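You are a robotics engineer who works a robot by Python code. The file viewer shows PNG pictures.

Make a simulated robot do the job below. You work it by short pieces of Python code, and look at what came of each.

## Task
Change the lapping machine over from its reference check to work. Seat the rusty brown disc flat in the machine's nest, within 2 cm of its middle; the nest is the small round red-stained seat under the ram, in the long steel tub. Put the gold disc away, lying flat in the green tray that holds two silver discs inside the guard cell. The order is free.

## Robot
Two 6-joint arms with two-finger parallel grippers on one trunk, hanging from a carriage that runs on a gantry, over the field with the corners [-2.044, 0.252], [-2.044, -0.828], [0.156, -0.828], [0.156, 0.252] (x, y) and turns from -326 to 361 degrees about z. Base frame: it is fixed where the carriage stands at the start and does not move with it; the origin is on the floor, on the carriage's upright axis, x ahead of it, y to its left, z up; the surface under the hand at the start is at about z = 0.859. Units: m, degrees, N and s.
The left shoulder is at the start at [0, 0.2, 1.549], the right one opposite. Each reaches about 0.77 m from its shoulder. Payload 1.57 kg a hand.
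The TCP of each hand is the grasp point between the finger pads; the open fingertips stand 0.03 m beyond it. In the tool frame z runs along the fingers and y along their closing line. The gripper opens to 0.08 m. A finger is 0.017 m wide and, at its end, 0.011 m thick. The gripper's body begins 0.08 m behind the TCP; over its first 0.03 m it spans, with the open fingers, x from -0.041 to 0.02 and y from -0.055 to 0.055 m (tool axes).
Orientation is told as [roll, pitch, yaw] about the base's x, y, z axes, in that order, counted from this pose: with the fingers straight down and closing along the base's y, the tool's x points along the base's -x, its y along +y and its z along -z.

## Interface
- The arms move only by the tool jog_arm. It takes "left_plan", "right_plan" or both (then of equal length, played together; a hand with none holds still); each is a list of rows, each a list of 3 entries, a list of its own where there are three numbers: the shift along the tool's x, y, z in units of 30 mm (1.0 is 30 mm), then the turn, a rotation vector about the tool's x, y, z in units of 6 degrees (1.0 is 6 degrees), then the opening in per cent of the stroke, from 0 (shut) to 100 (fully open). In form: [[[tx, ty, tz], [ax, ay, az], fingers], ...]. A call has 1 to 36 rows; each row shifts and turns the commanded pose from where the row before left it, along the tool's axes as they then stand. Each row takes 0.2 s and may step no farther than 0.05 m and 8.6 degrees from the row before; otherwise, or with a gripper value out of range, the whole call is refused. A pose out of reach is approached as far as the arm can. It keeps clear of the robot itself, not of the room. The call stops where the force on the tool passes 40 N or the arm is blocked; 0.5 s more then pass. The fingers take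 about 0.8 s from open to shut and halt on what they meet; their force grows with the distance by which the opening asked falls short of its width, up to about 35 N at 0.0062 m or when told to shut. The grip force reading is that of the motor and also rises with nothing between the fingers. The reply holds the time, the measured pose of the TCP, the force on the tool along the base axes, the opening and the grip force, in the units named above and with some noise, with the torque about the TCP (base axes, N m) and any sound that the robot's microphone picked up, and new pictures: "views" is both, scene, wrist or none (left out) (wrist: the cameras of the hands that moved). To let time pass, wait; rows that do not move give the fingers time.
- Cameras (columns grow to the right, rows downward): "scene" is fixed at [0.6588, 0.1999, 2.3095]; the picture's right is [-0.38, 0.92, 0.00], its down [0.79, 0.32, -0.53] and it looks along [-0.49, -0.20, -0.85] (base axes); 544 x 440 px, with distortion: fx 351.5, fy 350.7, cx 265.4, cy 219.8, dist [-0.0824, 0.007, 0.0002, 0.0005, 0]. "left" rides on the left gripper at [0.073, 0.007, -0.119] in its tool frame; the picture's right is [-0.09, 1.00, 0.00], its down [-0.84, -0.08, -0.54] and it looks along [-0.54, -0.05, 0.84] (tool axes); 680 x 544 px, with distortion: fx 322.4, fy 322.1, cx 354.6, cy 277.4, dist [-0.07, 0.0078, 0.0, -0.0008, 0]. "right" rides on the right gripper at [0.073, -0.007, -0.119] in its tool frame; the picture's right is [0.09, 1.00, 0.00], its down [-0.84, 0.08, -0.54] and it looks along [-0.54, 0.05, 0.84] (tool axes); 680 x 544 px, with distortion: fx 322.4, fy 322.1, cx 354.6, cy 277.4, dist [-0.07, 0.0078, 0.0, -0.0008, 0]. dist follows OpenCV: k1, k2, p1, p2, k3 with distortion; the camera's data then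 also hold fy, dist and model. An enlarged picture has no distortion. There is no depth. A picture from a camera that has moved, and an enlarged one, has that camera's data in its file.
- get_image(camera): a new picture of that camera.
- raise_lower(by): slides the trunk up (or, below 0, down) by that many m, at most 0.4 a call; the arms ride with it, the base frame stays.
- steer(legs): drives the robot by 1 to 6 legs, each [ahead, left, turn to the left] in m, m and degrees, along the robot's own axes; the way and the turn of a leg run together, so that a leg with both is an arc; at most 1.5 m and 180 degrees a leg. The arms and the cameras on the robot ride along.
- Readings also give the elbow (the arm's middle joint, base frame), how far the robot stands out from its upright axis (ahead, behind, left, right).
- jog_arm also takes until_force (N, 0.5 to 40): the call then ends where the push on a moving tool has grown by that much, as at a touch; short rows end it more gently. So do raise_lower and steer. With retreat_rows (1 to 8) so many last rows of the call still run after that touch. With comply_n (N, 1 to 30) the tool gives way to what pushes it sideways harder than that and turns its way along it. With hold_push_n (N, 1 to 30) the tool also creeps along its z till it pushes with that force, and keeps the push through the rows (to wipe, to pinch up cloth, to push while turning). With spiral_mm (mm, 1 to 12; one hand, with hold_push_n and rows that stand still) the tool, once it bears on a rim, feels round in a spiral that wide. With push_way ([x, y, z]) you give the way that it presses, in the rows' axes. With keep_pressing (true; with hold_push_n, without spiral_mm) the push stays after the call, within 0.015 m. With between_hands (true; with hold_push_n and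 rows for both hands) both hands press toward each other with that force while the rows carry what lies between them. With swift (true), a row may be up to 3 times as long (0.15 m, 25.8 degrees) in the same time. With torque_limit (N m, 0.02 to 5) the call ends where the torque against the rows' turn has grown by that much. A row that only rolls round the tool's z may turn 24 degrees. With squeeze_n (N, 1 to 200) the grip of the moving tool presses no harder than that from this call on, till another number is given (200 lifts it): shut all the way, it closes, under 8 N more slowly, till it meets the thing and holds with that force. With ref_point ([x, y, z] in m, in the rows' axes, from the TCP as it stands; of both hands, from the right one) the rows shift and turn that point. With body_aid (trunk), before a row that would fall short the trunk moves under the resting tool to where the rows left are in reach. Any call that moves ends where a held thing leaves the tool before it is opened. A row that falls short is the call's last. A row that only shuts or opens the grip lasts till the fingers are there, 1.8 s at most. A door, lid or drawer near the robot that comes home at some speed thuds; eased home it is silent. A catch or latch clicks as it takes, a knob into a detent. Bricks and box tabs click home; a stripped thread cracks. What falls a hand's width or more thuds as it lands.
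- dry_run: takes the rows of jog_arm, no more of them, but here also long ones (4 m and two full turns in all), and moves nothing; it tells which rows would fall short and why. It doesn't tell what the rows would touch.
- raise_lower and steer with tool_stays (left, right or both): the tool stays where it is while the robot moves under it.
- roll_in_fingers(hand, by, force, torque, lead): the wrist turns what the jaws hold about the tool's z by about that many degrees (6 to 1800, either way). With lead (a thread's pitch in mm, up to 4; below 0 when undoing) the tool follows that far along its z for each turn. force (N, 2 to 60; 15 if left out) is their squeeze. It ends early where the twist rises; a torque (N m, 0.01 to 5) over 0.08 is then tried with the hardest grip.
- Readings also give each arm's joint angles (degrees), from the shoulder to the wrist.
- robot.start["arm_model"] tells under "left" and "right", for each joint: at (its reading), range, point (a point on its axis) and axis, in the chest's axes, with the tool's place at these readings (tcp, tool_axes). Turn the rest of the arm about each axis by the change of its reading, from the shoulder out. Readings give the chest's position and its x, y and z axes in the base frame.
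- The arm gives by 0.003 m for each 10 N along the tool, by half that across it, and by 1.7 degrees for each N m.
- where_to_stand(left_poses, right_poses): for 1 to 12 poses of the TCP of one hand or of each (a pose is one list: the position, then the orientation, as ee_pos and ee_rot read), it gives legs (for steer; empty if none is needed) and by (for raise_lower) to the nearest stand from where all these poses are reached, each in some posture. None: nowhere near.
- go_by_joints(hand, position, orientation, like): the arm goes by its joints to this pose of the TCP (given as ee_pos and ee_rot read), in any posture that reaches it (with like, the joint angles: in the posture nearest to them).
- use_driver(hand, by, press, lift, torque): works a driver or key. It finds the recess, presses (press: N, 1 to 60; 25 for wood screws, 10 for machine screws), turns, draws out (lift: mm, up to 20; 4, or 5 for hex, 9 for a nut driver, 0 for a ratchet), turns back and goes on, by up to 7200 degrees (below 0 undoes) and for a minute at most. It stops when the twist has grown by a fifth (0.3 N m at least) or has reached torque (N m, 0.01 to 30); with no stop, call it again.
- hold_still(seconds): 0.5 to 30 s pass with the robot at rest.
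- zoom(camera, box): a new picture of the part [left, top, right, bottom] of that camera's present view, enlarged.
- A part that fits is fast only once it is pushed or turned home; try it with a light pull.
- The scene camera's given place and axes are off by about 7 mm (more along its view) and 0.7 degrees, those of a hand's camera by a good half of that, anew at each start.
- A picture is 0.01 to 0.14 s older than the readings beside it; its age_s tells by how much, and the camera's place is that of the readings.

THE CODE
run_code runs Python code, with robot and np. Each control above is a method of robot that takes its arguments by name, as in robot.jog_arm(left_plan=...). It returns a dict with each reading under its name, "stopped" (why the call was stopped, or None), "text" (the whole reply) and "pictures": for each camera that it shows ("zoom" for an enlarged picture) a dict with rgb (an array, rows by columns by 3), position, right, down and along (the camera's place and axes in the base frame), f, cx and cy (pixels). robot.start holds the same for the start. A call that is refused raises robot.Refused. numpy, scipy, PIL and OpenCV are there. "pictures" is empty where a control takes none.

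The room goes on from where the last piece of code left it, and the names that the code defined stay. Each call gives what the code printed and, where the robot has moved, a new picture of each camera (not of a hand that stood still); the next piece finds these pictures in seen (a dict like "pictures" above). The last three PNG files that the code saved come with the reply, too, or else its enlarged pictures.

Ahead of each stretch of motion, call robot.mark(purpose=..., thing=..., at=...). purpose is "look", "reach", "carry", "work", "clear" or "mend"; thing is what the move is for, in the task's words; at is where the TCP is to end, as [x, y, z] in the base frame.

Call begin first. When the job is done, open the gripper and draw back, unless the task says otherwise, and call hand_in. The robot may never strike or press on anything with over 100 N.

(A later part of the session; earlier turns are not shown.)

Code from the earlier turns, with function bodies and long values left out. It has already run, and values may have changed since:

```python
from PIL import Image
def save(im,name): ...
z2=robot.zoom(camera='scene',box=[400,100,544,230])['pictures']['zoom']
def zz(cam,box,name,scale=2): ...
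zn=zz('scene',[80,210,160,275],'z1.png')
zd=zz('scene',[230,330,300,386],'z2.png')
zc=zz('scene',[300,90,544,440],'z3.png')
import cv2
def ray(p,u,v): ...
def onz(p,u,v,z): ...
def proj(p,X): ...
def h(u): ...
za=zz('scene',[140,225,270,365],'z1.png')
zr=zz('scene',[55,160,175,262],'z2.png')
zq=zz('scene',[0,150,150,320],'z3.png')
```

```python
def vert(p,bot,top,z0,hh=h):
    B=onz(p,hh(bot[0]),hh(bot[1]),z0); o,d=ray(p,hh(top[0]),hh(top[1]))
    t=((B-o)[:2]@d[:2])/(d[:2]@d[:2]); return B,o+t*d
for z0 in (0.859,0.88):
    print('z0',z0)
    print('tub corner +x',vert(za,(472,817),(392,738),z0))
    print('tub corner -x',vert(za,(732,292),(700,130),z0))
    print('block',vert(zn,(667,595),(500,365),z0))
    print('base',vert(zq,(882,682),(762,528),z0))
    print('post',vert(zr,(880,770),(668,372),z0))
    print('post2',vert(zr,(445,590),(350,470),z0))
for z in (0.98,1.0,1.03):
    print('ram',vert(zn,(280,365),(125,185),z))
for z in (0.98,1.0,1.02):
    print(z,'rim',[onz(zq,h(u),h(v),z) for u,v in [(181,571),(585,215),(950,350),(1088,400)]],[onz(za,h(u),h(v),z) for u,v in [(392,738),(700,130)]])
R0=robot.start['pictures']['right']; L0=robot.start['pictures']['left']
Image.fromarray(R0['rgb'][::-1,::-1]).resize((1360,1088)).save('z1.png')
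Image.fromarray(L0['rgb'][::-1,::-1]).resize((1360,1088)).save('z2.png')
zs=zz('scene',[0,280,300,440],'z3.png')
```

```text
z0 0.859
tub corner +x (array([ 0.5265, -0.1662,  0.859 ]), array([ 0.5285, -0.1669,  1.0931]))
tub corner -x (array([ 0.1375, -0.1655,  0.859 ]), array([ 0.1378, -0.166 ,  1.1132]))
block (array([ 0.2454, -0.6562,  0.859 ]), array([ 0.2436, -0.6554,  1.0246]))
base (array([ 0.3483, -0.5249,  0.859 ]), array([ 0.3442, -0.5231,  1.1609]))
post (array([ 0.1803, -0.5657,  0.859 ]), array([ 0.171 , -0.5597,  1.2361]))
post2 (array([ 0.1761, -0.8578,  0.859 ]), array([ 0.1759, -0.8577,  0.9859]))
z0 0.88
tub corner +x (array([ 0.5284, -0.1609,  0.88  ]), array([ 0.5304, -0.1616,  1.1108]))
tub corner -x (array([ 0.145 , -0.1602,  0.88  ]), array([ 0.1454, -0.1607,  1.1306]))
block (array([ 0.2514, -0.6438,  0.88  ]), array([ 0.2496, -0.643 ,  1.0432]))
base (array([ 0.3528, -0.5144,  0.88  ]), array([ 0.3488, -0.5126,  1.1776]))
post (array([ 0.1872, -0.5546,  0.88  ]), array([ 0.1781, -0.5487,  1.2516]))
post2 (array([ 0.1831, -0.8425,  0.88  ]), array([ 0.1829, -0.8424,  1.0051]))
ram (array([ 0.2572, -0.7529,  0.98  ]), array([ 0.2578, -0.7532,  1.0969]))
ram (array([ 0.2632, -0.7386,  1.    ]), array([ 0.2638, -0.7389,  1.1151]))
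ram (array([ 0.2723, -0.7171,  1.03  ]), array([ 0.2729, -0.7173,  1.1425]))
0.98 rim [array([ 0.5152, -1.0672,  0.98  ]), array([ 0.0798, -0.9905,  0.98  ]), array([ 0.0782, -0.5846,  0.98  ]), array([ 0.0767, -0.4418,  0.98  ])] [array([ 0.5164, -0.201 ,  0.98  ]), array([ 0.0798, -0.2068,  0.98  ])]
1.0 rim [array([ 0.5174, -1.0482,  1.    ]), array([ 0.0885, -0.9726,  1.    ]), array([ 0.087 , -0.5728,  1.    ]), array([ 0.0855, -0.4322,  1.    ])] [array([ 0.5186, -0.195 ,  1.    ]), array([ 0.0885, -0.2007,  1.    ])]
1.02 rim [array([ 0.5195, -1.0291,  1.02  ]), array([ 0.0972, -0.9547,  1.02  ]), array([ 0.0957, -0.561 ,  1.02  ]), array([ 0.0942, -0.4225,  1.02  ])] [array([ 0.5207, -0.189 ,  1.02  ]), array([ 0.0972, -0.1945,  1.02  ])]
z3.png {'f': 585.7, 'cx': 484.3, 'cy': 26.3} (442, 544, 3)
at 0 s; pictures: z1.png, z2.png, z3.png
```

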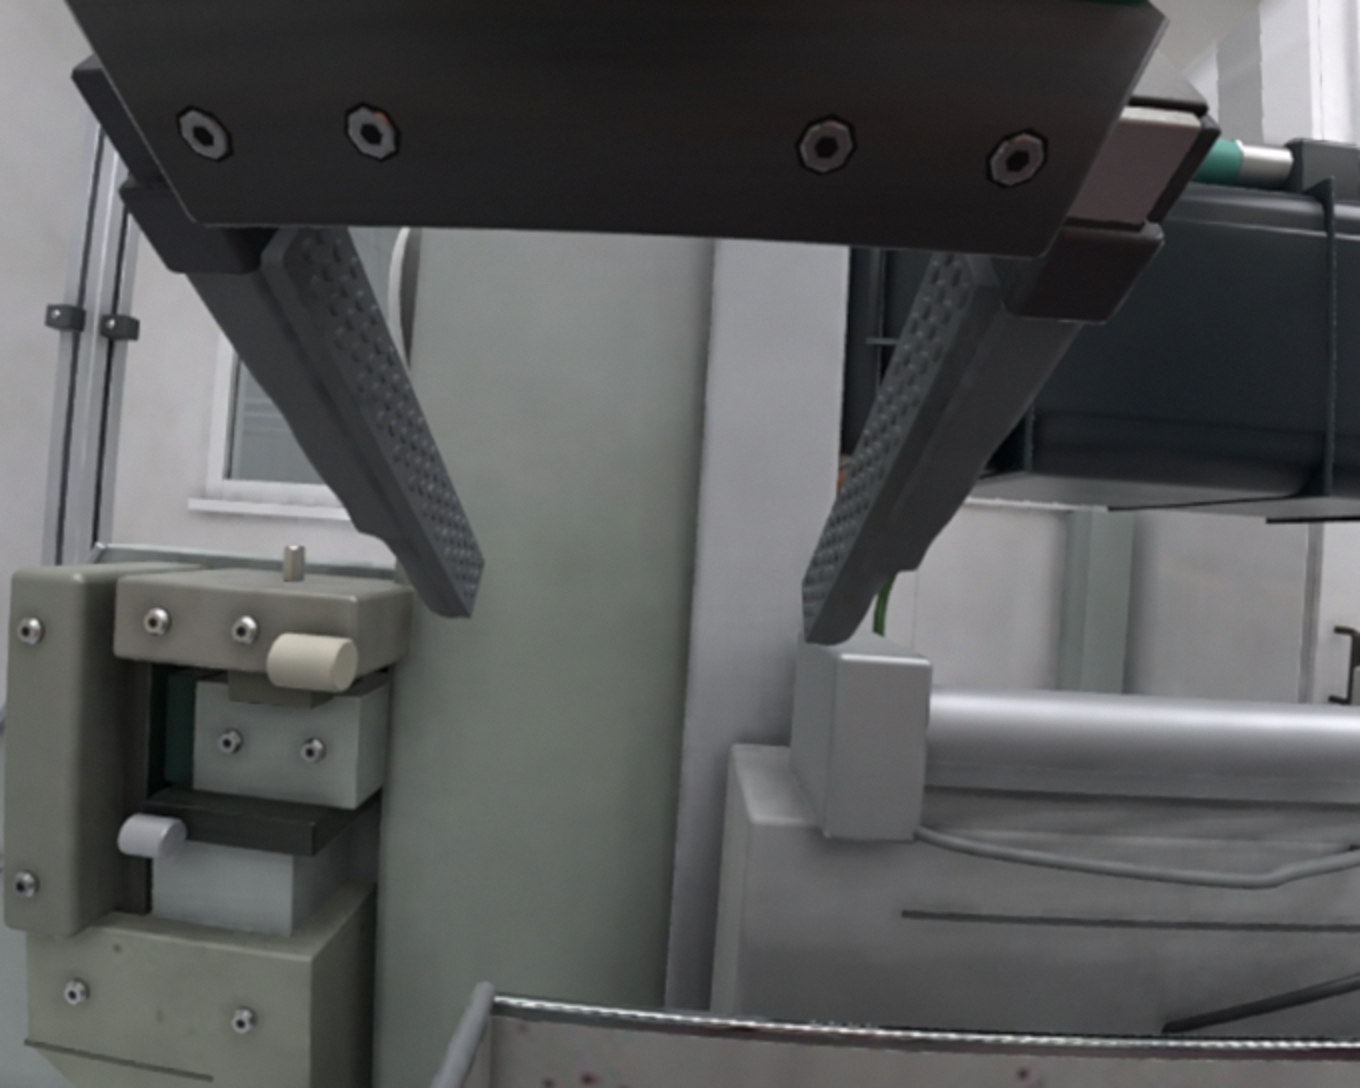

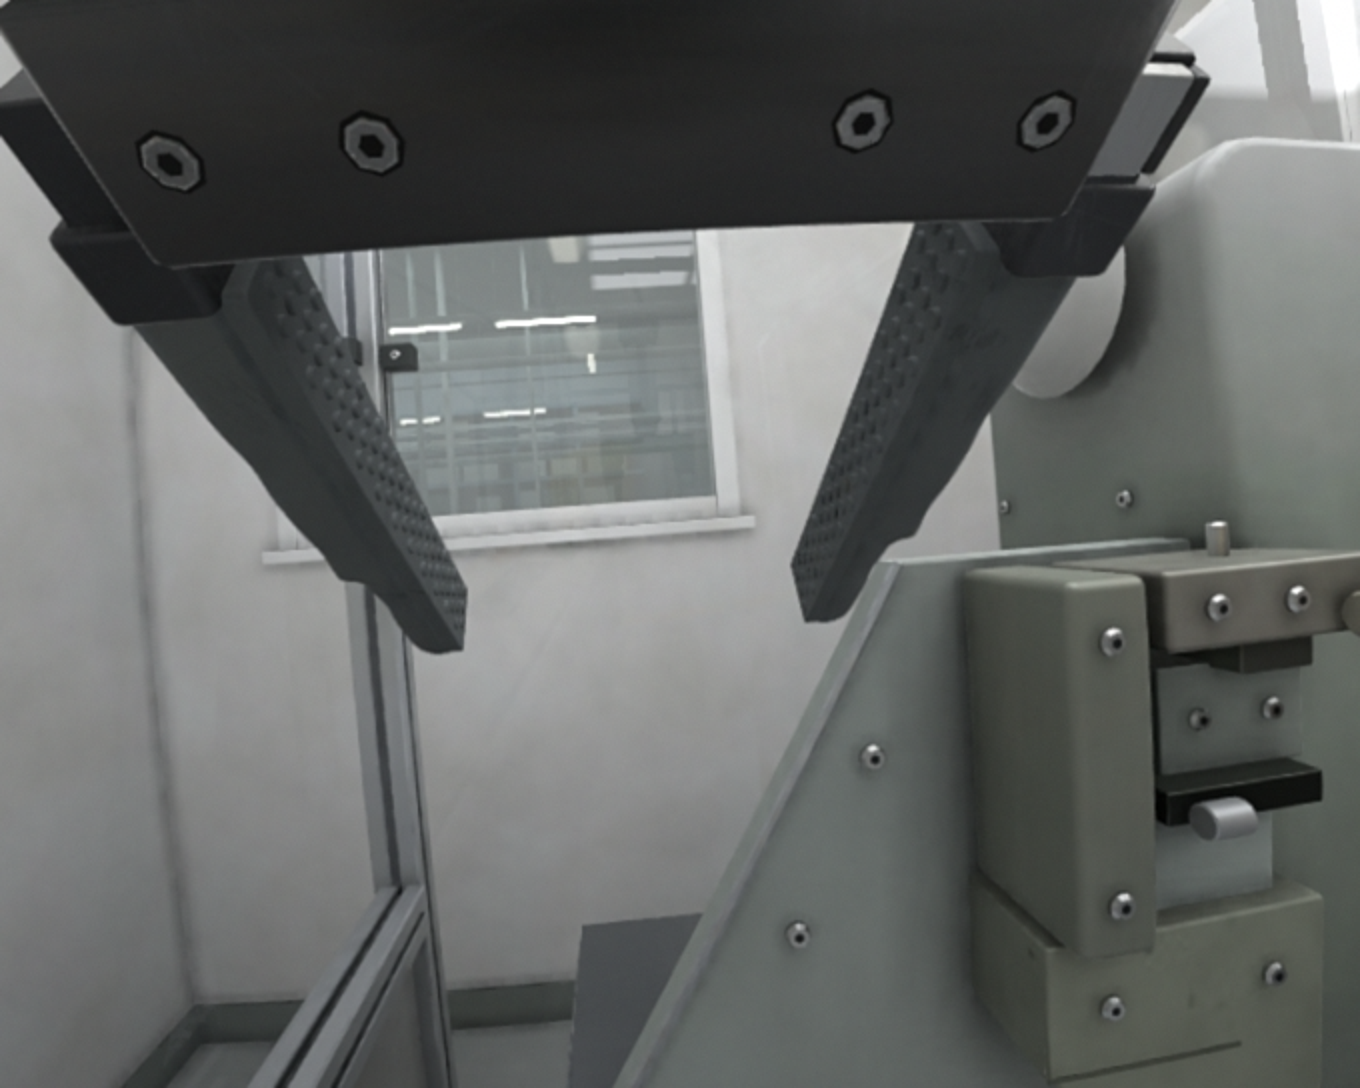

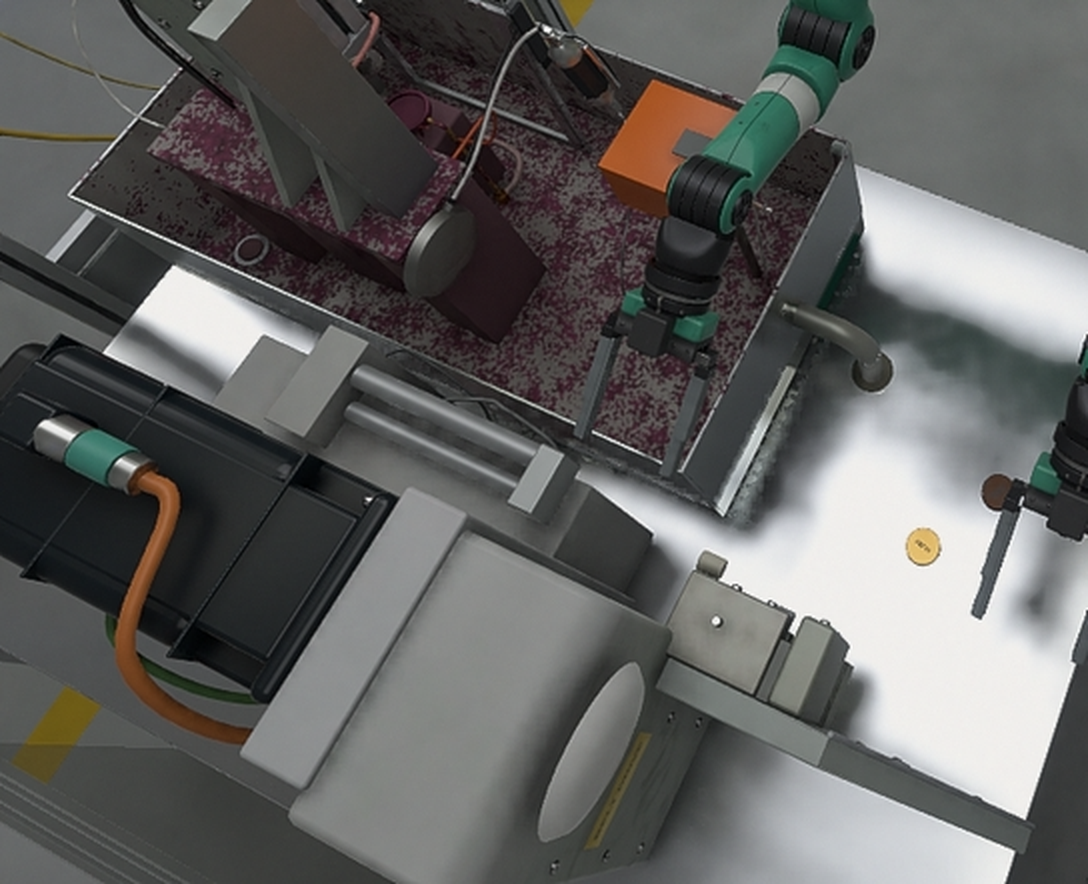

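```python
from scipy.spatial.transform import Rotation as Rot, Slerp
from scipy.optimize import least_squares
def tri(obs):
    A=np.zeros((3,3));b=np.zeros(3);rs=[]
    for p,u,v in obs:
        o,d=ray(p,u,v); d=d/np.linalg.norm(d); M=np.eye(3)-np.outer(d,d); A+=M;b+=M@o; rs.append((o,M))
    X=np.linalg.solve(A,b); return X,[round(float(np.linalg.norm(M@(X-o))),4) for o,M in rs]
fl=lambda u,v:(679-h(u),543-h(v))
print('pin',tri([(R0,*fl(293,547)),(L0,*fl(1216,523))]),tri([(R0,*fl(293,547)),(L0,*fl(1216,523)),(zs,h(716),h(621))]))
print('tub corner',tri([(R0,*fl(487,992)),(za,h(392),h(738))]))
print('gusset',tri([(L0,*fl(880,562)),(zs,h(833),h(737))]))
print('post foot',onz(zc,h(502),h(748),0),onz(zc,h(505),h(765),0))
for z in (0.86,0.9,0.95,1.0):
    print('rail',z,[onz(zc,h(u),h(v),z) for u,v in [(732,88),(750,92),(585,650),(612,660)]])
zp=zz('scene',[280,330,400,440],'z1.png')
zm=zz('scene',[340,110,470,330],'z2.png')
zu=zz('scene',[170,0,544,200],'z3.png')
```

```text
pin (array([ 0.6299, -0.0481,  1.1871]), [0.0008, 0.0008]) (array([ 0.6331, -0.0476,  1.1869]), [0.0015, 0.0026, 0.0026])
tub corner (array([ 0.5282, -0.1677,  1.0904]), [0.0, 0.0])
gusset (array([0.6756, 0.0844, 1.1791]), [0.0004, 0.0004])
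post foot [0.3855 0.4254 0.    ] [0.4188 0.4439 0.    ]
rail 0.86 [array([-1.1655,  0.4259,  0.86  ]), array([-1.1681,  0.4707,  0.86  ]), array([0.2947, 0.4255, 0.86  ]), array([0.2929, 0.4712, 0.86  ])]
rail 0.9 [array([-1.1151,  0.4197,  0.9   ]), array([-1.1177,  0.4632,  0.9   ]), array([0.3047, 0.4193, 0.9   ]), array([0.303 , 0.4637, 0.9   ])]
rail 0.95 [array([-1.0522,  0.4119,  0.95  ]), array([-1.0547,  0.4539,  0.95  ]), array([0.3173, 0.4115, 0.95  ]), array([0.3156, 0.4544, 0.95  ])]
rail 1.0 [array([-0.9893,  0.4041,  1.    ]), array([-0.9917,  0.4445,  1.    ]), array([0.3299, 0.4037, 1.    ]), array([0.3282, 0.445 , 1.    ])]
z1.png {'f': 1294.5, 'cx': -14.7, 'cy': -410.1} (442, 544, 3)
z2.png {'f': 678.2, 'cx': -5.1, 'cy': 220.5} (442, 544, 3)
z3.png {'f': 471.4, 'cx': 133.3, 'cy': 334.1} (442, 544, 3)
at 0 s; pictures: z1.png, z2.png, z3.png
```

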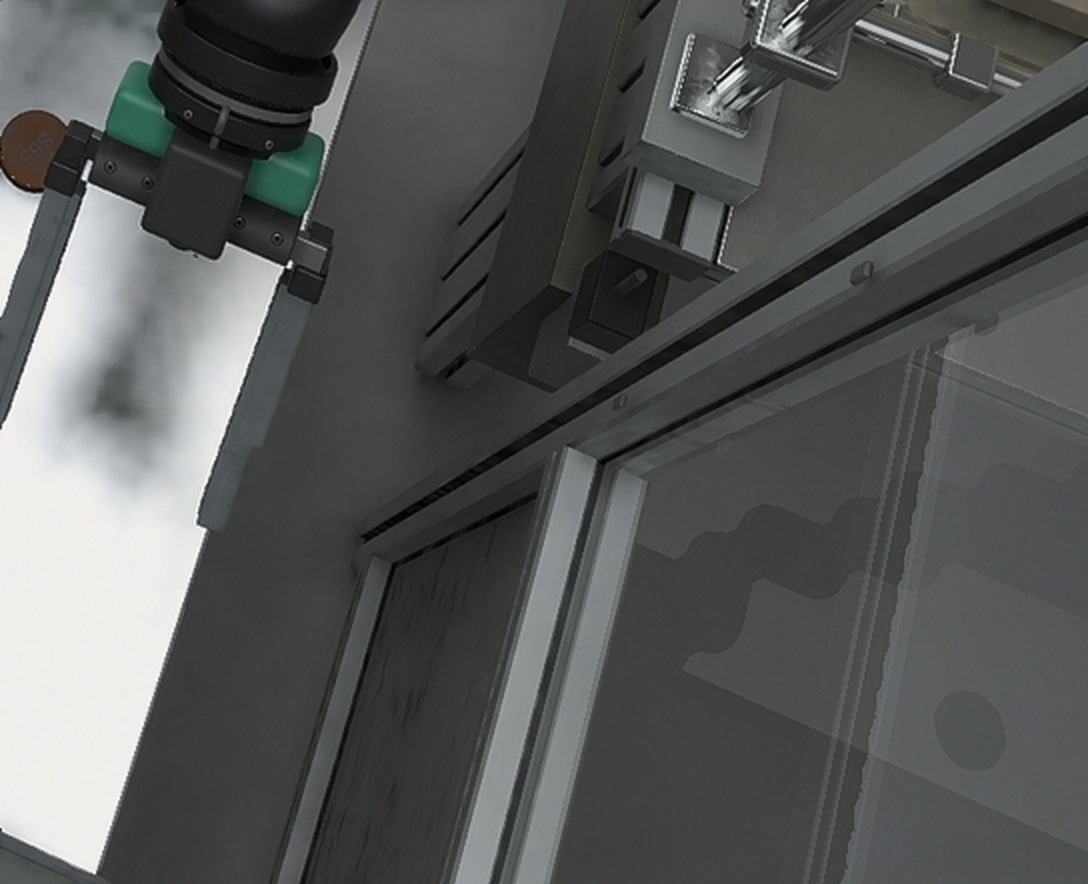

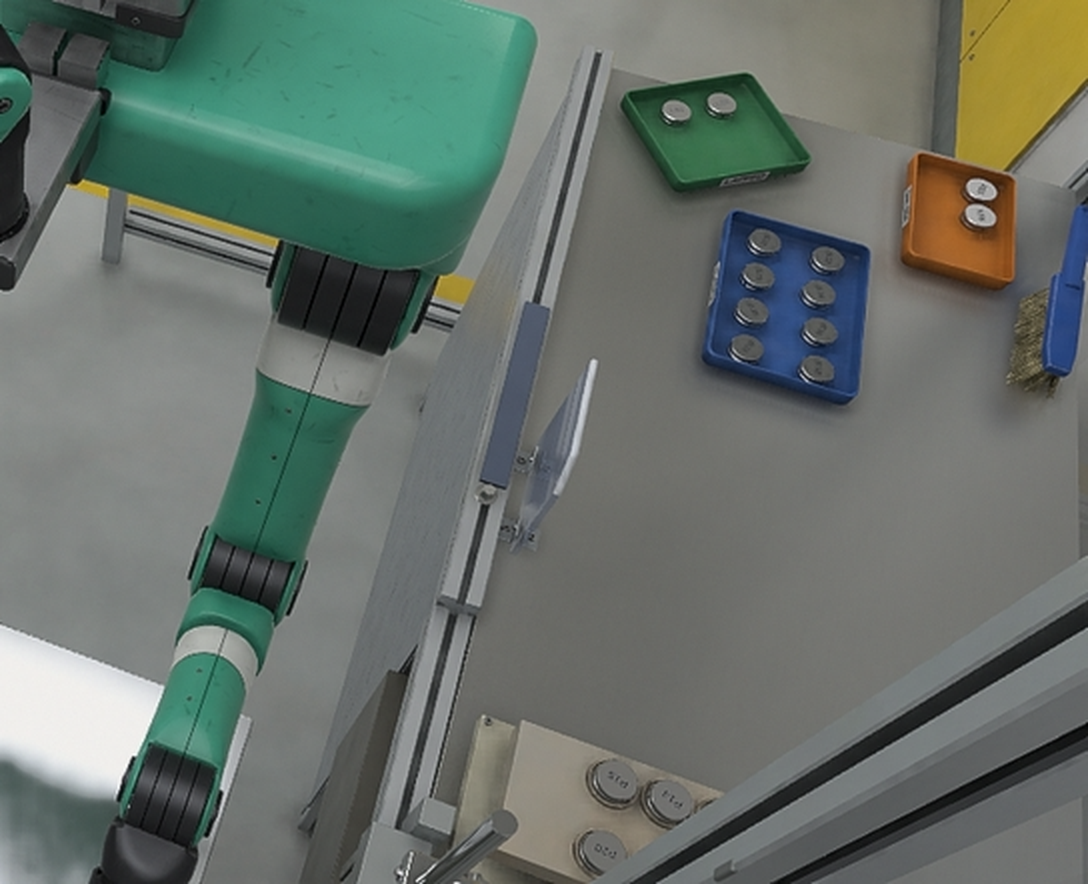

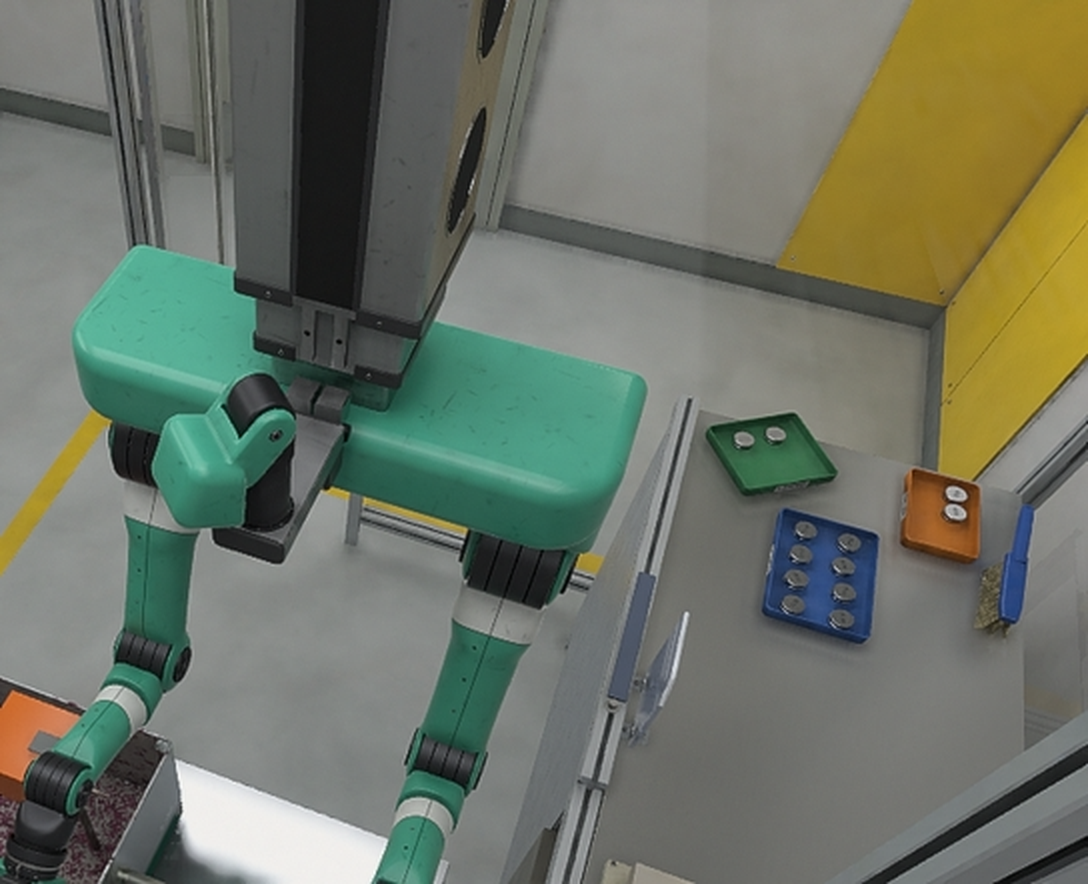

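```python
def zzg(cam,box,name,scale=2,gam=0.7,flip=False):
    z=robot.zoom(camera=cam,box=box)['pictures']['zoom']
    a=(255*(z['rgb']/255.)**gam).astype(np.uint8)
    if flip: a=a[::-1,::-1]
    im=Image.fromarray(a); im=im.resize((im.width*scale,im.height*scale),Image.LANCZOS); im.save(name)
    print(name,{a:b for a,b in z.items() if a in('f','cx','cy')},z['rgb'].shape)
    return z
zn2=zzg('scene',[78,214,122,250],'z1.png')
zn3=zzg('scene',[45,170,115,235],'z2.png')
zn4=zzg('scene',[280,140,400,215],'z3.png')
print(onz(zu,h(350),h(545),0),onz(zu,h(600),h(598),0))
N=onz(zn,h(280),h(365),1.05)
def onaxis(p,u,v,N):
    o,d=ray(p,h(u),h(v)); t=((N-o)[:2]@d[:2])/(d[:2]@d[:2]); return o+t*d
T=onaxis(zq,434,160,N);print(N,T,[onz(zq,h(u),h(v),T[2]) for u,v in [(427,124),(490,148),(440,198),(378,172)]])
```

```text
z1.png {'f': 4088.3, 'cx': 2236.8, 'cy': 74.7} (442, 544, 3)
z2.png {'f': 2298.2, 'cx': 1519.3, 'cy': 338.8} (442, 544, 3)
z3.png {'f': 1565.2, 'cx': -65.2, 'cy': 412.5} (442, 544, 3)
[-1.1825 -0.2766  0.    ] [-1.2767  0.4909  0.    ]
[ 0.2783 -0.7028  1.05  ] [ 0.2783 -0.7028  1.4335] [array([ 0.2562, -0.7274,  1.4335]), array([ 0.2566, -0.6759,  1.4335]), array([ 0.3014, -0.6783,  1.4335]), array([ 0.2998, -0.7294,  1.4335])]
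at 0 s; pictures: z1.png, z2.png, z3.png
```

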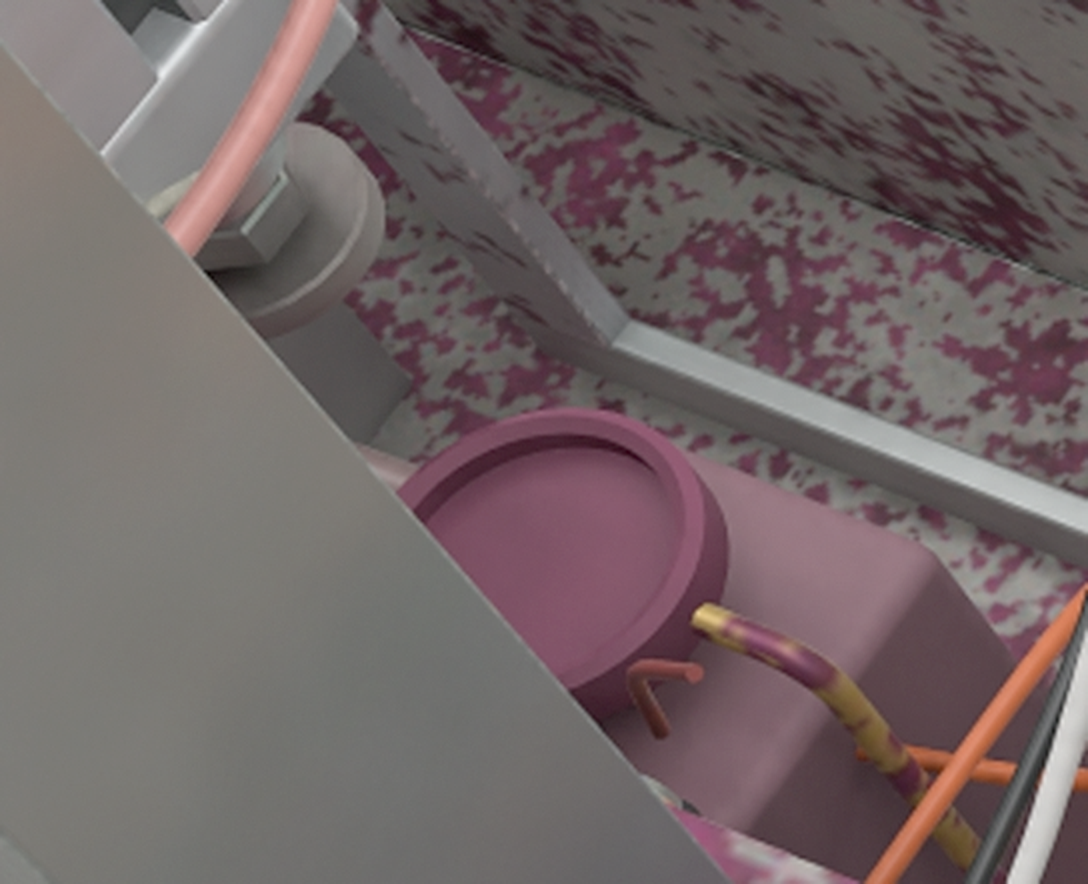

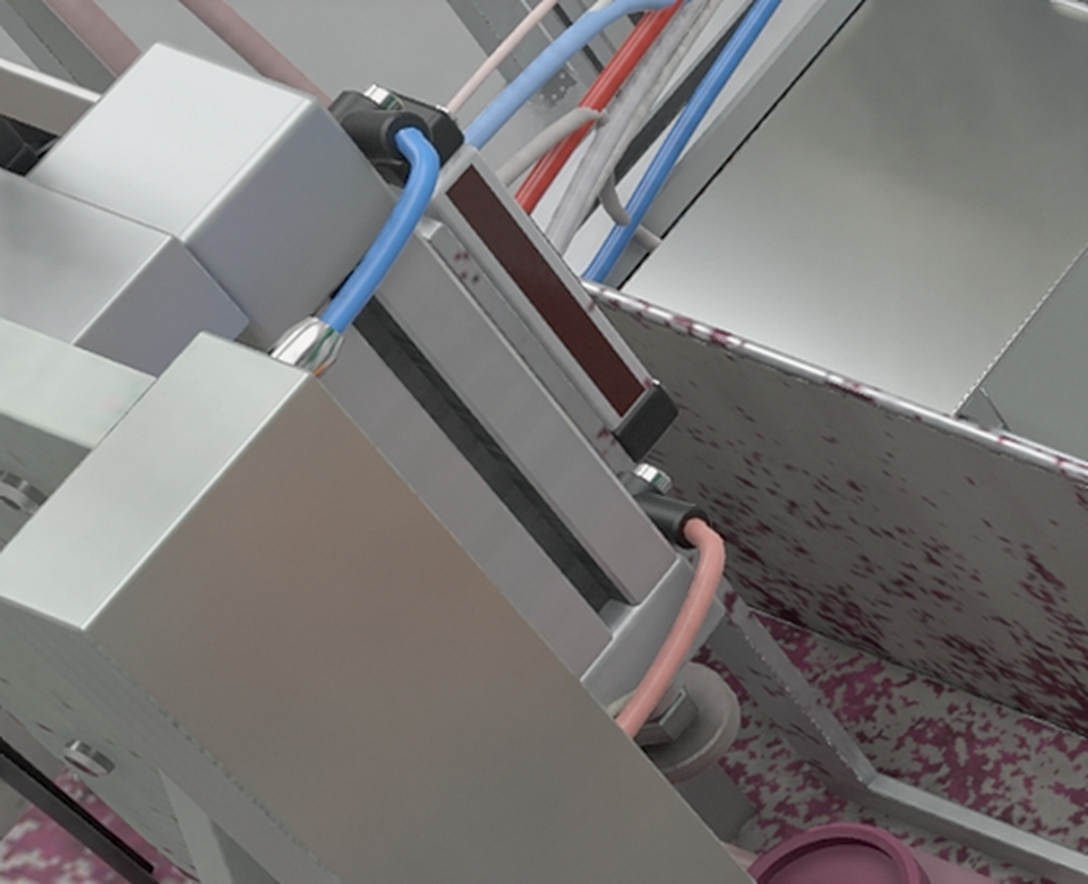

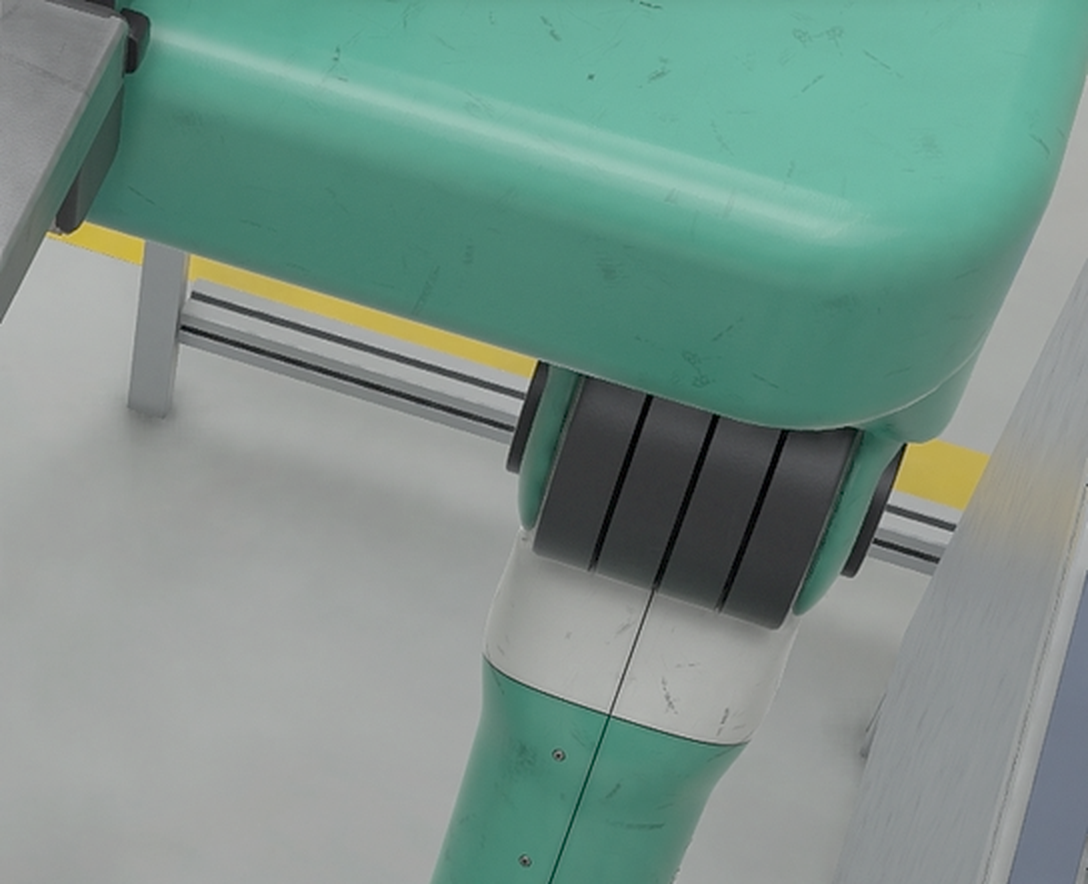

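```python
def onx(p,u,v,x):
    o,d=ray(p,u,v); return o+(x-o[0])/d[0]*d
def ony(p,u,v,y):
    o,d=ray(p,u,v); return o+(y-o[1])/d[1]*d
for x in (0.127,0.138,0.145):
    print(x,'floor',onx(zn2,h(400),h(25),x),onx(zn2,h(1088),h(290),x),onx(za,h(645),h(243),x),'rim',onx(zn3,h(590),h(285),x),onx(zn3,h(1088),h(468),x),onx(za,h(640),h(108),x))
print('pipe',ony(za,h(585),h(435),-0.166),onz(za,h(747),h(553),0.859))
print('leg',onz(za,h(537),h(385),0.865),[onx(za,h(245),h(178),x) for x in (0.25,0.28,0.3)])
Bt=onz(zn2,h(930),h(548),1.028);print('block top',Bt,onz(zn2,h(722),h(825),1.028),onz(zn2,h(690),h(450),1.028))
def fitcirc(P):
    P=np.array(P)[:,:2]; A=np.c_[2*P,np.ones(len(P))]; s=np.linalg.lstsq(A,(P**2).sum(1),rcond=None)[0]
    r=np.sqrt(s[2]+s[:2]@s[:2]); return s[:2],r,np.std(np.linalg.norm(P-s[:2],axis=1))
outer=[(400,490),(450,443),(510,416),(570,408),(630,418),(680,455),(704,510),(697,570),(660,630),(610,672),(572,690)]
inner=[(415,510),(460,466),(520,441),(580,434),(630,447),(670,480),(685,525),(672,575),(635,625),(590,658),(555,670)]
for z in (1.05,):
    print('outer',fitcirc([onz(zn2,h(u),h(v),z) for u,v in outer]),'inner',fitcirc([onz(zn2,h(u),h(v),z) for u,v in inner]))
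print('ring bottom',[onz(zn2,h(u),h(v),1.028) for u,v in [(729,550),(722,595),(690,650),(640,700),(603,718)]])
foot=[(295,123),(330,132),(360,160),(371,200),(358,245),(320,287),(280,310),(245,320)]
for z in (1.15,1.16,1.17): print('foot',z,fitcirc([onz(zn2,h(u),h(v),z) for u,v in foot]))

AM=robot.start['arm_model']
R00=np.diag([-1.,1,-1])
def Rm(rpy): return Rot.from_euler('xyz',rpy,degrees=True).as_matrix()@R00
def rpy(R): return Rot.from_matrix(R@R00.T).as_euler('xyz',degrees=True)
def fk(hand,q,stand):
    m=AM[hand]; R=np.eye(3); t=np.zeros(3); pts=[]
    for i in range(7):
        p=np.array(m['point'][i]); a=np.array(m['axis'][i]); pts.append(R@p+t)
        if np.linalg.norm(a)<.5: continue
        Ri=Rot.from_rotvec(a/np.linalg.norm(a)*np.radians(q[i]-m['at'][i])).as_matrix()
        t=R@(p-Ri@p)+t; R=R@Ri
    C=Rot.from_euler('z',stand[3],degrees=True).as_matrix(); c=np.array(stand[:3])
    return C@(R@np.array(m['tcp'])+t)+c, C@R@np.array(m['tool_axes']).T, np.array([C@p+c for p in pts])
def ik(hand,P,R,stand,q0=None):
    m=AM[hand]; idx=[0,1,3,4,5,6]; rg=np.array(m['range'])[idx]
    q0=np.array(q0 if q0 is not None else [0,15,0,70,0,-35,0],float)
    def f(x):
        q=np.zeros(7);q[idx]=x; p,Rr,_=fk(hand,q,stand)
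        return np.r_[(p-P)*1000,Rot.from_matrix(Rr@R.T).as_rotvec()*200]
    s=least_squares(f,np.clip(q0[idx],rg[:,0]+.01,rg[:,1]-.01),bounds=(rg[:,0],rg[:,1]))
    q=np.zeros(7);q[idx]=s.x; return q.round(1),round(float(np.linalg.norm(s.fun)),1)
print(fk('left',robot.start['left_joint angles'],[0,0,1.549,0])[:2],Rm([0,-57.5,0]))
def tcp_for(Q,R): return np.array(Q)-R@np.array([0.0085,0,0.03])
G=np.array([0.4703,0.0657,0.859]);B=np.array([0.3823,0.1236,0.859])
for st in ([0.02,0.11,1.44,0],[0.02,0.11,1.42,0]):
  for hand,D,th in (('left',G,35),('right',B,40)):
    sh=np.array([st[0],st[1]+(0.2 if hand=='left' else -0.2)]); yaw=np.degrees(np.arctan2(D[1]-sh[1],D[0]-sh[0]))
    R=Rm([0,-th,yaw])
    for dz in (0.003,0.06,0.12,0.16):
        q,e=ik(hand,tcp_for(D+[0,0,dz],R),R,st); print(st,hand,round(yaw),dz,q,e,fk(hand,q,st)[2][3])
```

```text
0.127 floor [ 0.127  -0.9465  0.859 ] [ 0.127  -0.7739  0.8602] [ 0.127  -0.2407  0.8599] rim [ 0.127  -0.8918  1.089 ] [ 0.127  -0.6952  1.0916] [ 0.127  -0.2163  1.0877]
0.138 floor [ 0.138  -0.9228  0.889 ] [ 0.138  -0.7538  0.8902] [ 0.138  -0.2316  0.8898] rim [ 0.138  -0.8692  1.1143] [ 0.138  -0.6767  1.1168] [ 0.138  -0.2076  1.1129]
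0.145 floor [ 0.145  -0.9077  0.9081] [ 0.145  -0.741   0.9093] [ 0.145  -0.2258  0.9089] rim [ 0.145  -0.8549  1.1303] [ 0.145  -0.6649  1.1328] [ 0.145  -0.2022  1.129 ]
pipe [ 0.3193 -0.166   1.03  ] [ 0.3062 -0.0754  0.859 ]
leg [ 0.2558 -0.2611  0.865 ] [array([ 0.25  , -0.4497,  1.0372]), array([ 0.28  , -0.402 ,  1.1305]), array([ 0.3   , -0.3702,  1.1928])]
block top [ 0.2445 -0.6561  1.028 ] [ 0.3049 -0.657   1.028 ] [ 0.2441 -0.708   1.028 ]
outer (array([ 0.2799, -0.7054]), np.float64(0.03009105001330339), np.float64(0.000279989243191621)) inner (array([ 0.2793, -0.7046]), np.float64(0.025037344999400944), np.float64(0.0003320835367751727))
ring bottom [array([ 0.2585, -0.6891,  1.028 ]), array([ 0.2667, -0.6847,  1.028 ]), array([ 0.2781, -0.6833,  1.028 ]), array([ 0.2898, -0.6854,  1.028 ]), array([ 0.2952, -0.6892,  1.028 ])]
foot 1.15 (array([ 0.2751, -0.7153]), np.float64(0.019428111458431926), np.float64(9.562258274964276e-05))
foot 1.16 (array([ 0.2784, -0.7074]), np.float64(0.01926055551654897), np.float64(9.479789467076139e-05))
foot 1.17 (array([ 0.2817, -0.6995]), np.float64(0.01909299957470978), np.float64(9.397320659185106e-05))
(array([0.5199, 0.1996, 1.1995]), array([[-0.5372,  0.    ,  0.8434],
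       [-0.0001,  1.    , -0.    ],
       [-0.8434, -0.    , -0.5372]])) [[-0.5373  0.      0.8434]
 [ 0.      1.      0.    ]
 [-0.8434  0.     -0.5373]]
[0.02, 0.11, 1.44, 0] left -28 0.003 [-28.4  25.3   0.   46.6   0.  -36.9  -0.1] 0.0 [0.1605 0.2336 1.1805]
[0.02, 0.11, 1.44, 0] left -28 0.06 [-28.4  20.6   0.   68.8   0.  -54.5  -0.1] 0.0 [0.1413 0.244  1.1683]
[0.02, 0.11, 1.44, 0] left -28 0.12 [-28.4  16.7   0.   80.8   0.  -55.   -0.1] 32.0 [0.1248 0.253  1.1595]
[0.02, 0.11, 1.44, 0] left -28 0.16 [-28.4  14.5   0.   88.2   0.  -55.   -0.1] 52.1 [0.1152 0.2581 1.1552]
[0.02, 0.11, 1.44, 0] right 31 0.003 [-30.4   0.8   0.   78.9   0.1 -39.7  -0.1] 0.0 [ 0.0525 -0.0705  1.1377]
[0.02, 0.11, 1.44, 0] right 31 0.06 [-30.4  -1.4   0.   95.5   0.1 -54.1  -0.1] 0.0 [ 0.0424 -0.0764  1.1364]
[0.02, 0.11, 1.44, 0] right 31 0.12 [-30.4  -4.9   0.  106.6   0.1 -55.   -0.1] 26.0 [ 0.0264 -0.0858  1.1354]
[0.02, 0.11, 1.44, 0] right 31 0.16 [-30.5  -6.9   0.  113.2   0.  -55.   -0.1] 43.7 [ 0.0173 -0.0912  1.1353]
[0.02, 0.11, 1.42, 0] left -28 0.003 [-28.4  22.9   0.   55.9   0.  -43.8  -0.1] 0.0 [0.1508 0.2389 1.154 ]
[0.02, 0.11, 1.42, 0] left -28 0.06 [-28.4  19.4   0.   72.9   0.  -55.   -0.1] 10.4 [0.1363 0.2467 1.1455]
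[0.02, 0.11, 1.42, 0] left -28 0.12 [-28.4  15.6   0.   84.6   0.  -55.   -0.1] 42.2 [0.12   0.2555 1.1373]
[0.02, 0.11, 1.42, 0] left -28 0.16 [-28.4  13.6   0.   91.7   0.  -55.   -0.1] 61.6 [0.1113 0.2602 1.1335]
[0.02, 0.11, 1.42, 0] right 31 0.003 [-30.4  -0.3   0.   85.2   0.1 -44.9  -0.1] 0.0 [ 0.0475 -0.0735  1.117 ]
[0.02, 0.11, 1.42, 0] right 31 0.06 [-30.4  -2.5   0.   99.5   0.1 -55.   -0.1] 7.7 [ 0.0374 -0.0794  1.116 ]
[0.02, 0.11, 1.42, 0] right 31 0.12 [-30.4  -6.    0.  110.    0.  -55.   -0.1] 34.9 [ 0.0214 -0.0888  1.1153]
[0.02, 0.11, 1.42, 0] right 31 0.16 [-30.5  -7.7   0.  116.3   0.  -55.   -0.1] 52.4 [ 0.0136 -0.0934  1.1154]
at 0 s; pictures: none, as the robot has not moved
```

```python
last=dict(robot.start)
def upd(r,show=True):
    last.update({k:v for k,v in r.items() if k!='pictures'})
    if show: print(r['text'])
    return r
def pose(hand): return np.array(last[hand+'_ee_pos']),Rm(last[hand+'_ee_rot'])
def stand():
    c=last['chest position']; a=last['chest axes'][0]; return [c[0],c[1],c[2],np.degrees(np.arctan2(a[1],a[0]))]
def ease(n): 
    s=np.arange(1,n+1)/n; return s*s*(3-2*s)
def torows(P0,R0_,poses,grips):
    rows=[];P,R=P0,R0_
    for (p,r),g in zip(poses,grips):
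        rows.append([(R.T@(p-P)/0.03).tolist(),(Rot.from_matrix(R.T@r).as_rotvec(degrees=True)/6).tolist(),float(g)]);P,R=p,r
    return rows
def jpath(hand,P1,R1,n,start=None,q0=None):
    st=stand();P0,R0_=start or pose(hand)
    qa,ea=ik(hand,P0,R0_,st,q0 if q0 is not None else last[hand+'_joint angles']); qb,eb=ik(hand,P1,R1,st,qa); print(hand,qa,ea,qb,eb)
    pa,ra,_=fk(hand,qa,st);pb,rb,_=fk(hand,qb,st);out=[]
    for s in ease(n):
        p,r,_=fk(hand,qa+(qb-qa)*s,st)
        dr=(1-s)*Rot.from_matrix(R0_@ra.T).as_rotvec()+s*Rot.from_matrix(R1@rb.T).as_rotvec()
        out.append((p+(1-s)*(P0-pa)+s*(P1-pb),Rot.from_rotvec(dr).as_matrix()@r))
    return out
def lpath(hand,P1,R1,n,start=None,ss=None):
    P0,R0_=start or pose(hand); w=Rot.from_matrix(R1@R0_.T).as_rotvec()
    return [(P0+(P1-P0)*s,Rot.from_rotvec(w*s).as_matrix()@R0_) for s in (ease(n) if ss is None else ss)]
def rows_for(hand,poses,g0,g1=None):
    g1=g0 if g1 is None else g1
    return torows(*pose(hand),poses,np.linspace(g0,g1,len(poses)+1)[1:])
RG=Rm([0,-35,-29.5]); fG=np.array([np.cos(np.radians(-29.5)),np.sin(np.radians(-29.5)),0])
PH=tcp_for(G+[0,0,0.05]-0.025*fG,RG)
robot.mark(purpose='reach',thing='gold disc',at=tcp_for(G+[0,0,0.003],RG).tolist())
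r=upd(robot.steer(legs=[[0.02,0.12,0]]),False); print(r['stopped'],stand())
if not r['stopped']:
    r=upd(robot.raise_lower(by=-0.11),False); print(r['stopped'],stand())
if not r['stopped']:
    rows=rows_for('left',jpath('left',PH,RG,12),100,85)
    print(robot.dry_run(left_plan=rows)['text'])
    r=upd(robot.jog_arm(left_plan=rows))
```

```text
None [0.0192, 0.1193, 1.5494, np.float64(-0.1088618500778896)]
None [0.0193, 0.1183, 1.439, np.float64(-0.1088618500778896)]
left [  0.   12.9   0.   99.5  -0.  -54.7  -0. ] 0.0 [-29.   16.3   0.   73.3   0.3 -54.6  -0.5] 0.0
every row is in reach
time_s: 6.3
left_ee_pos: [0.4388, 0.0839, 0.9391]
left_ee_rot: [-0.3, -34.9, -29.4]
left_force: [0.4, -0.5, 0.7]
left_ft_torque: [-0.01, -0.03, 0.04]
left_grip_width: 0.0669
left_finger_force: 0.0
left_joint angles: [-29.0, 16.3, 0.0, 73.5, 0.6, -54.8, -0.5]
left_elbow: [0.1242, 0.2633, 1.1594]
right_ee_pos: [0.5402, -0.0811, 1.091]
right_ee_rot: [0.0, -57.6, -0.2]
right_force: [-1.0, 0.1, -0.4]
right_ft_torque: [0.02, 0.01, -0.01]
right_grip_width: 0.0799
right_finger_force: 0.0
right_joint angles: [0.0, 12.9, 0.0, 99.7, 0.0, -55.0, 0.0]
right_elbow: [0.1205, -0.0808, 1.1513]
left joints allow a turn about the tool's z of: [170.0, -170.0]
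trunk travel left (down, up): [-0.439, 0.197]
robot x, y, heading: [0.0202, 0.1211, -0.1]
stands out: [0.55, 0.094, 0.285, 0.263]
chest position: [0.0193, 0.1183, 1.439]
chest axes: [[1.0, -0.0019, 0.0], [0.0019, 1.0, 0.0], [0.0, 0.0, 1.0]]
at 6 s; pictures: scene, right, left
```

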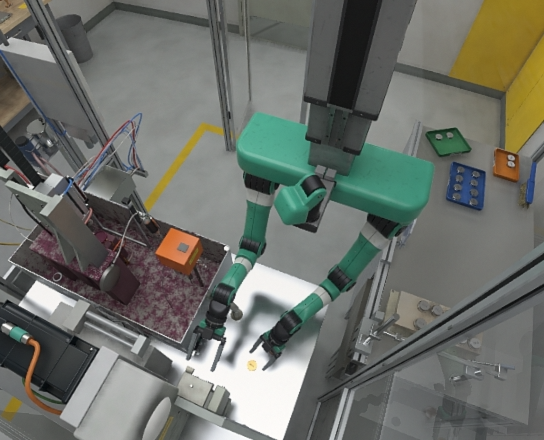

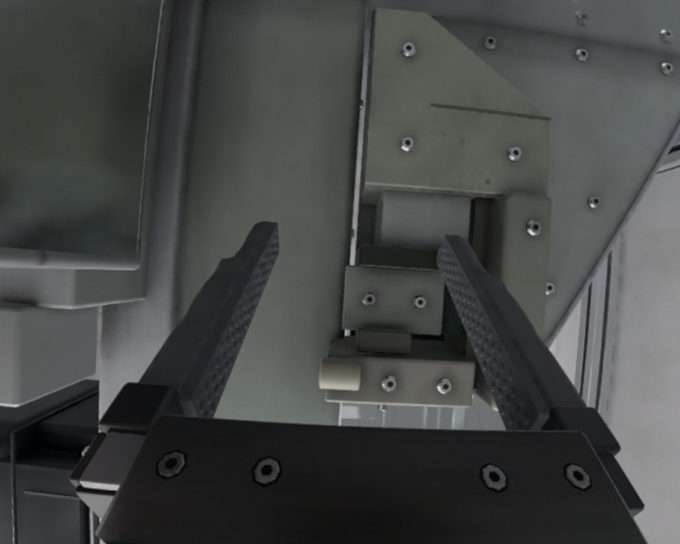

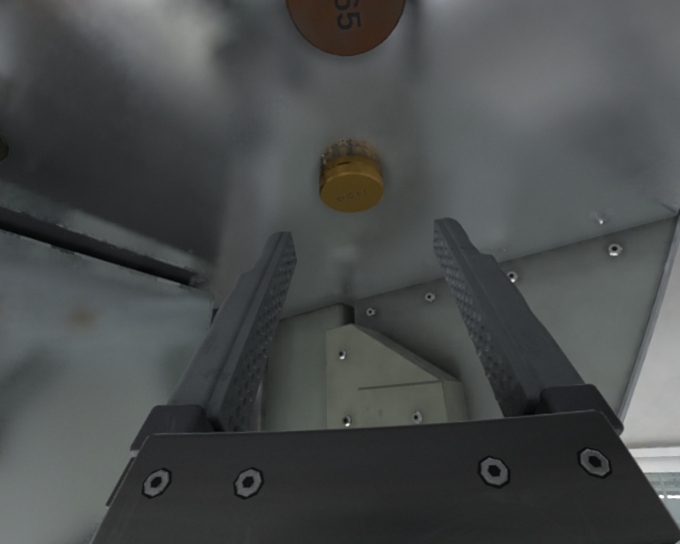

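```python
L1=seen['left']
g1=zzg('left',[265,115,465,275],'z1.png',flip=True)
b1=zzg('left',[275,0,420,110],'z2.png',flip=True)
s1=zzg('scene',[180,290,310,390],'z3.png',gam=1)
print(L1['position'])
```

```text
z1.png {'f': 1067.8, 'cx': 303.7, 'cy': 553.1} (545, 680, 3)
z2.png {'f': 1424.2, 'cx': 372.0, 'cy': 1299.7} (545, 680, 3)
z3.png {'f': 1435.8, 'cx': 358.0, 'cy': -280.7} (442, 544, 3)
[0.3308 0.1531 0.9927]
at 6 s; pictures: z1.png, z2.png, z3.png
```

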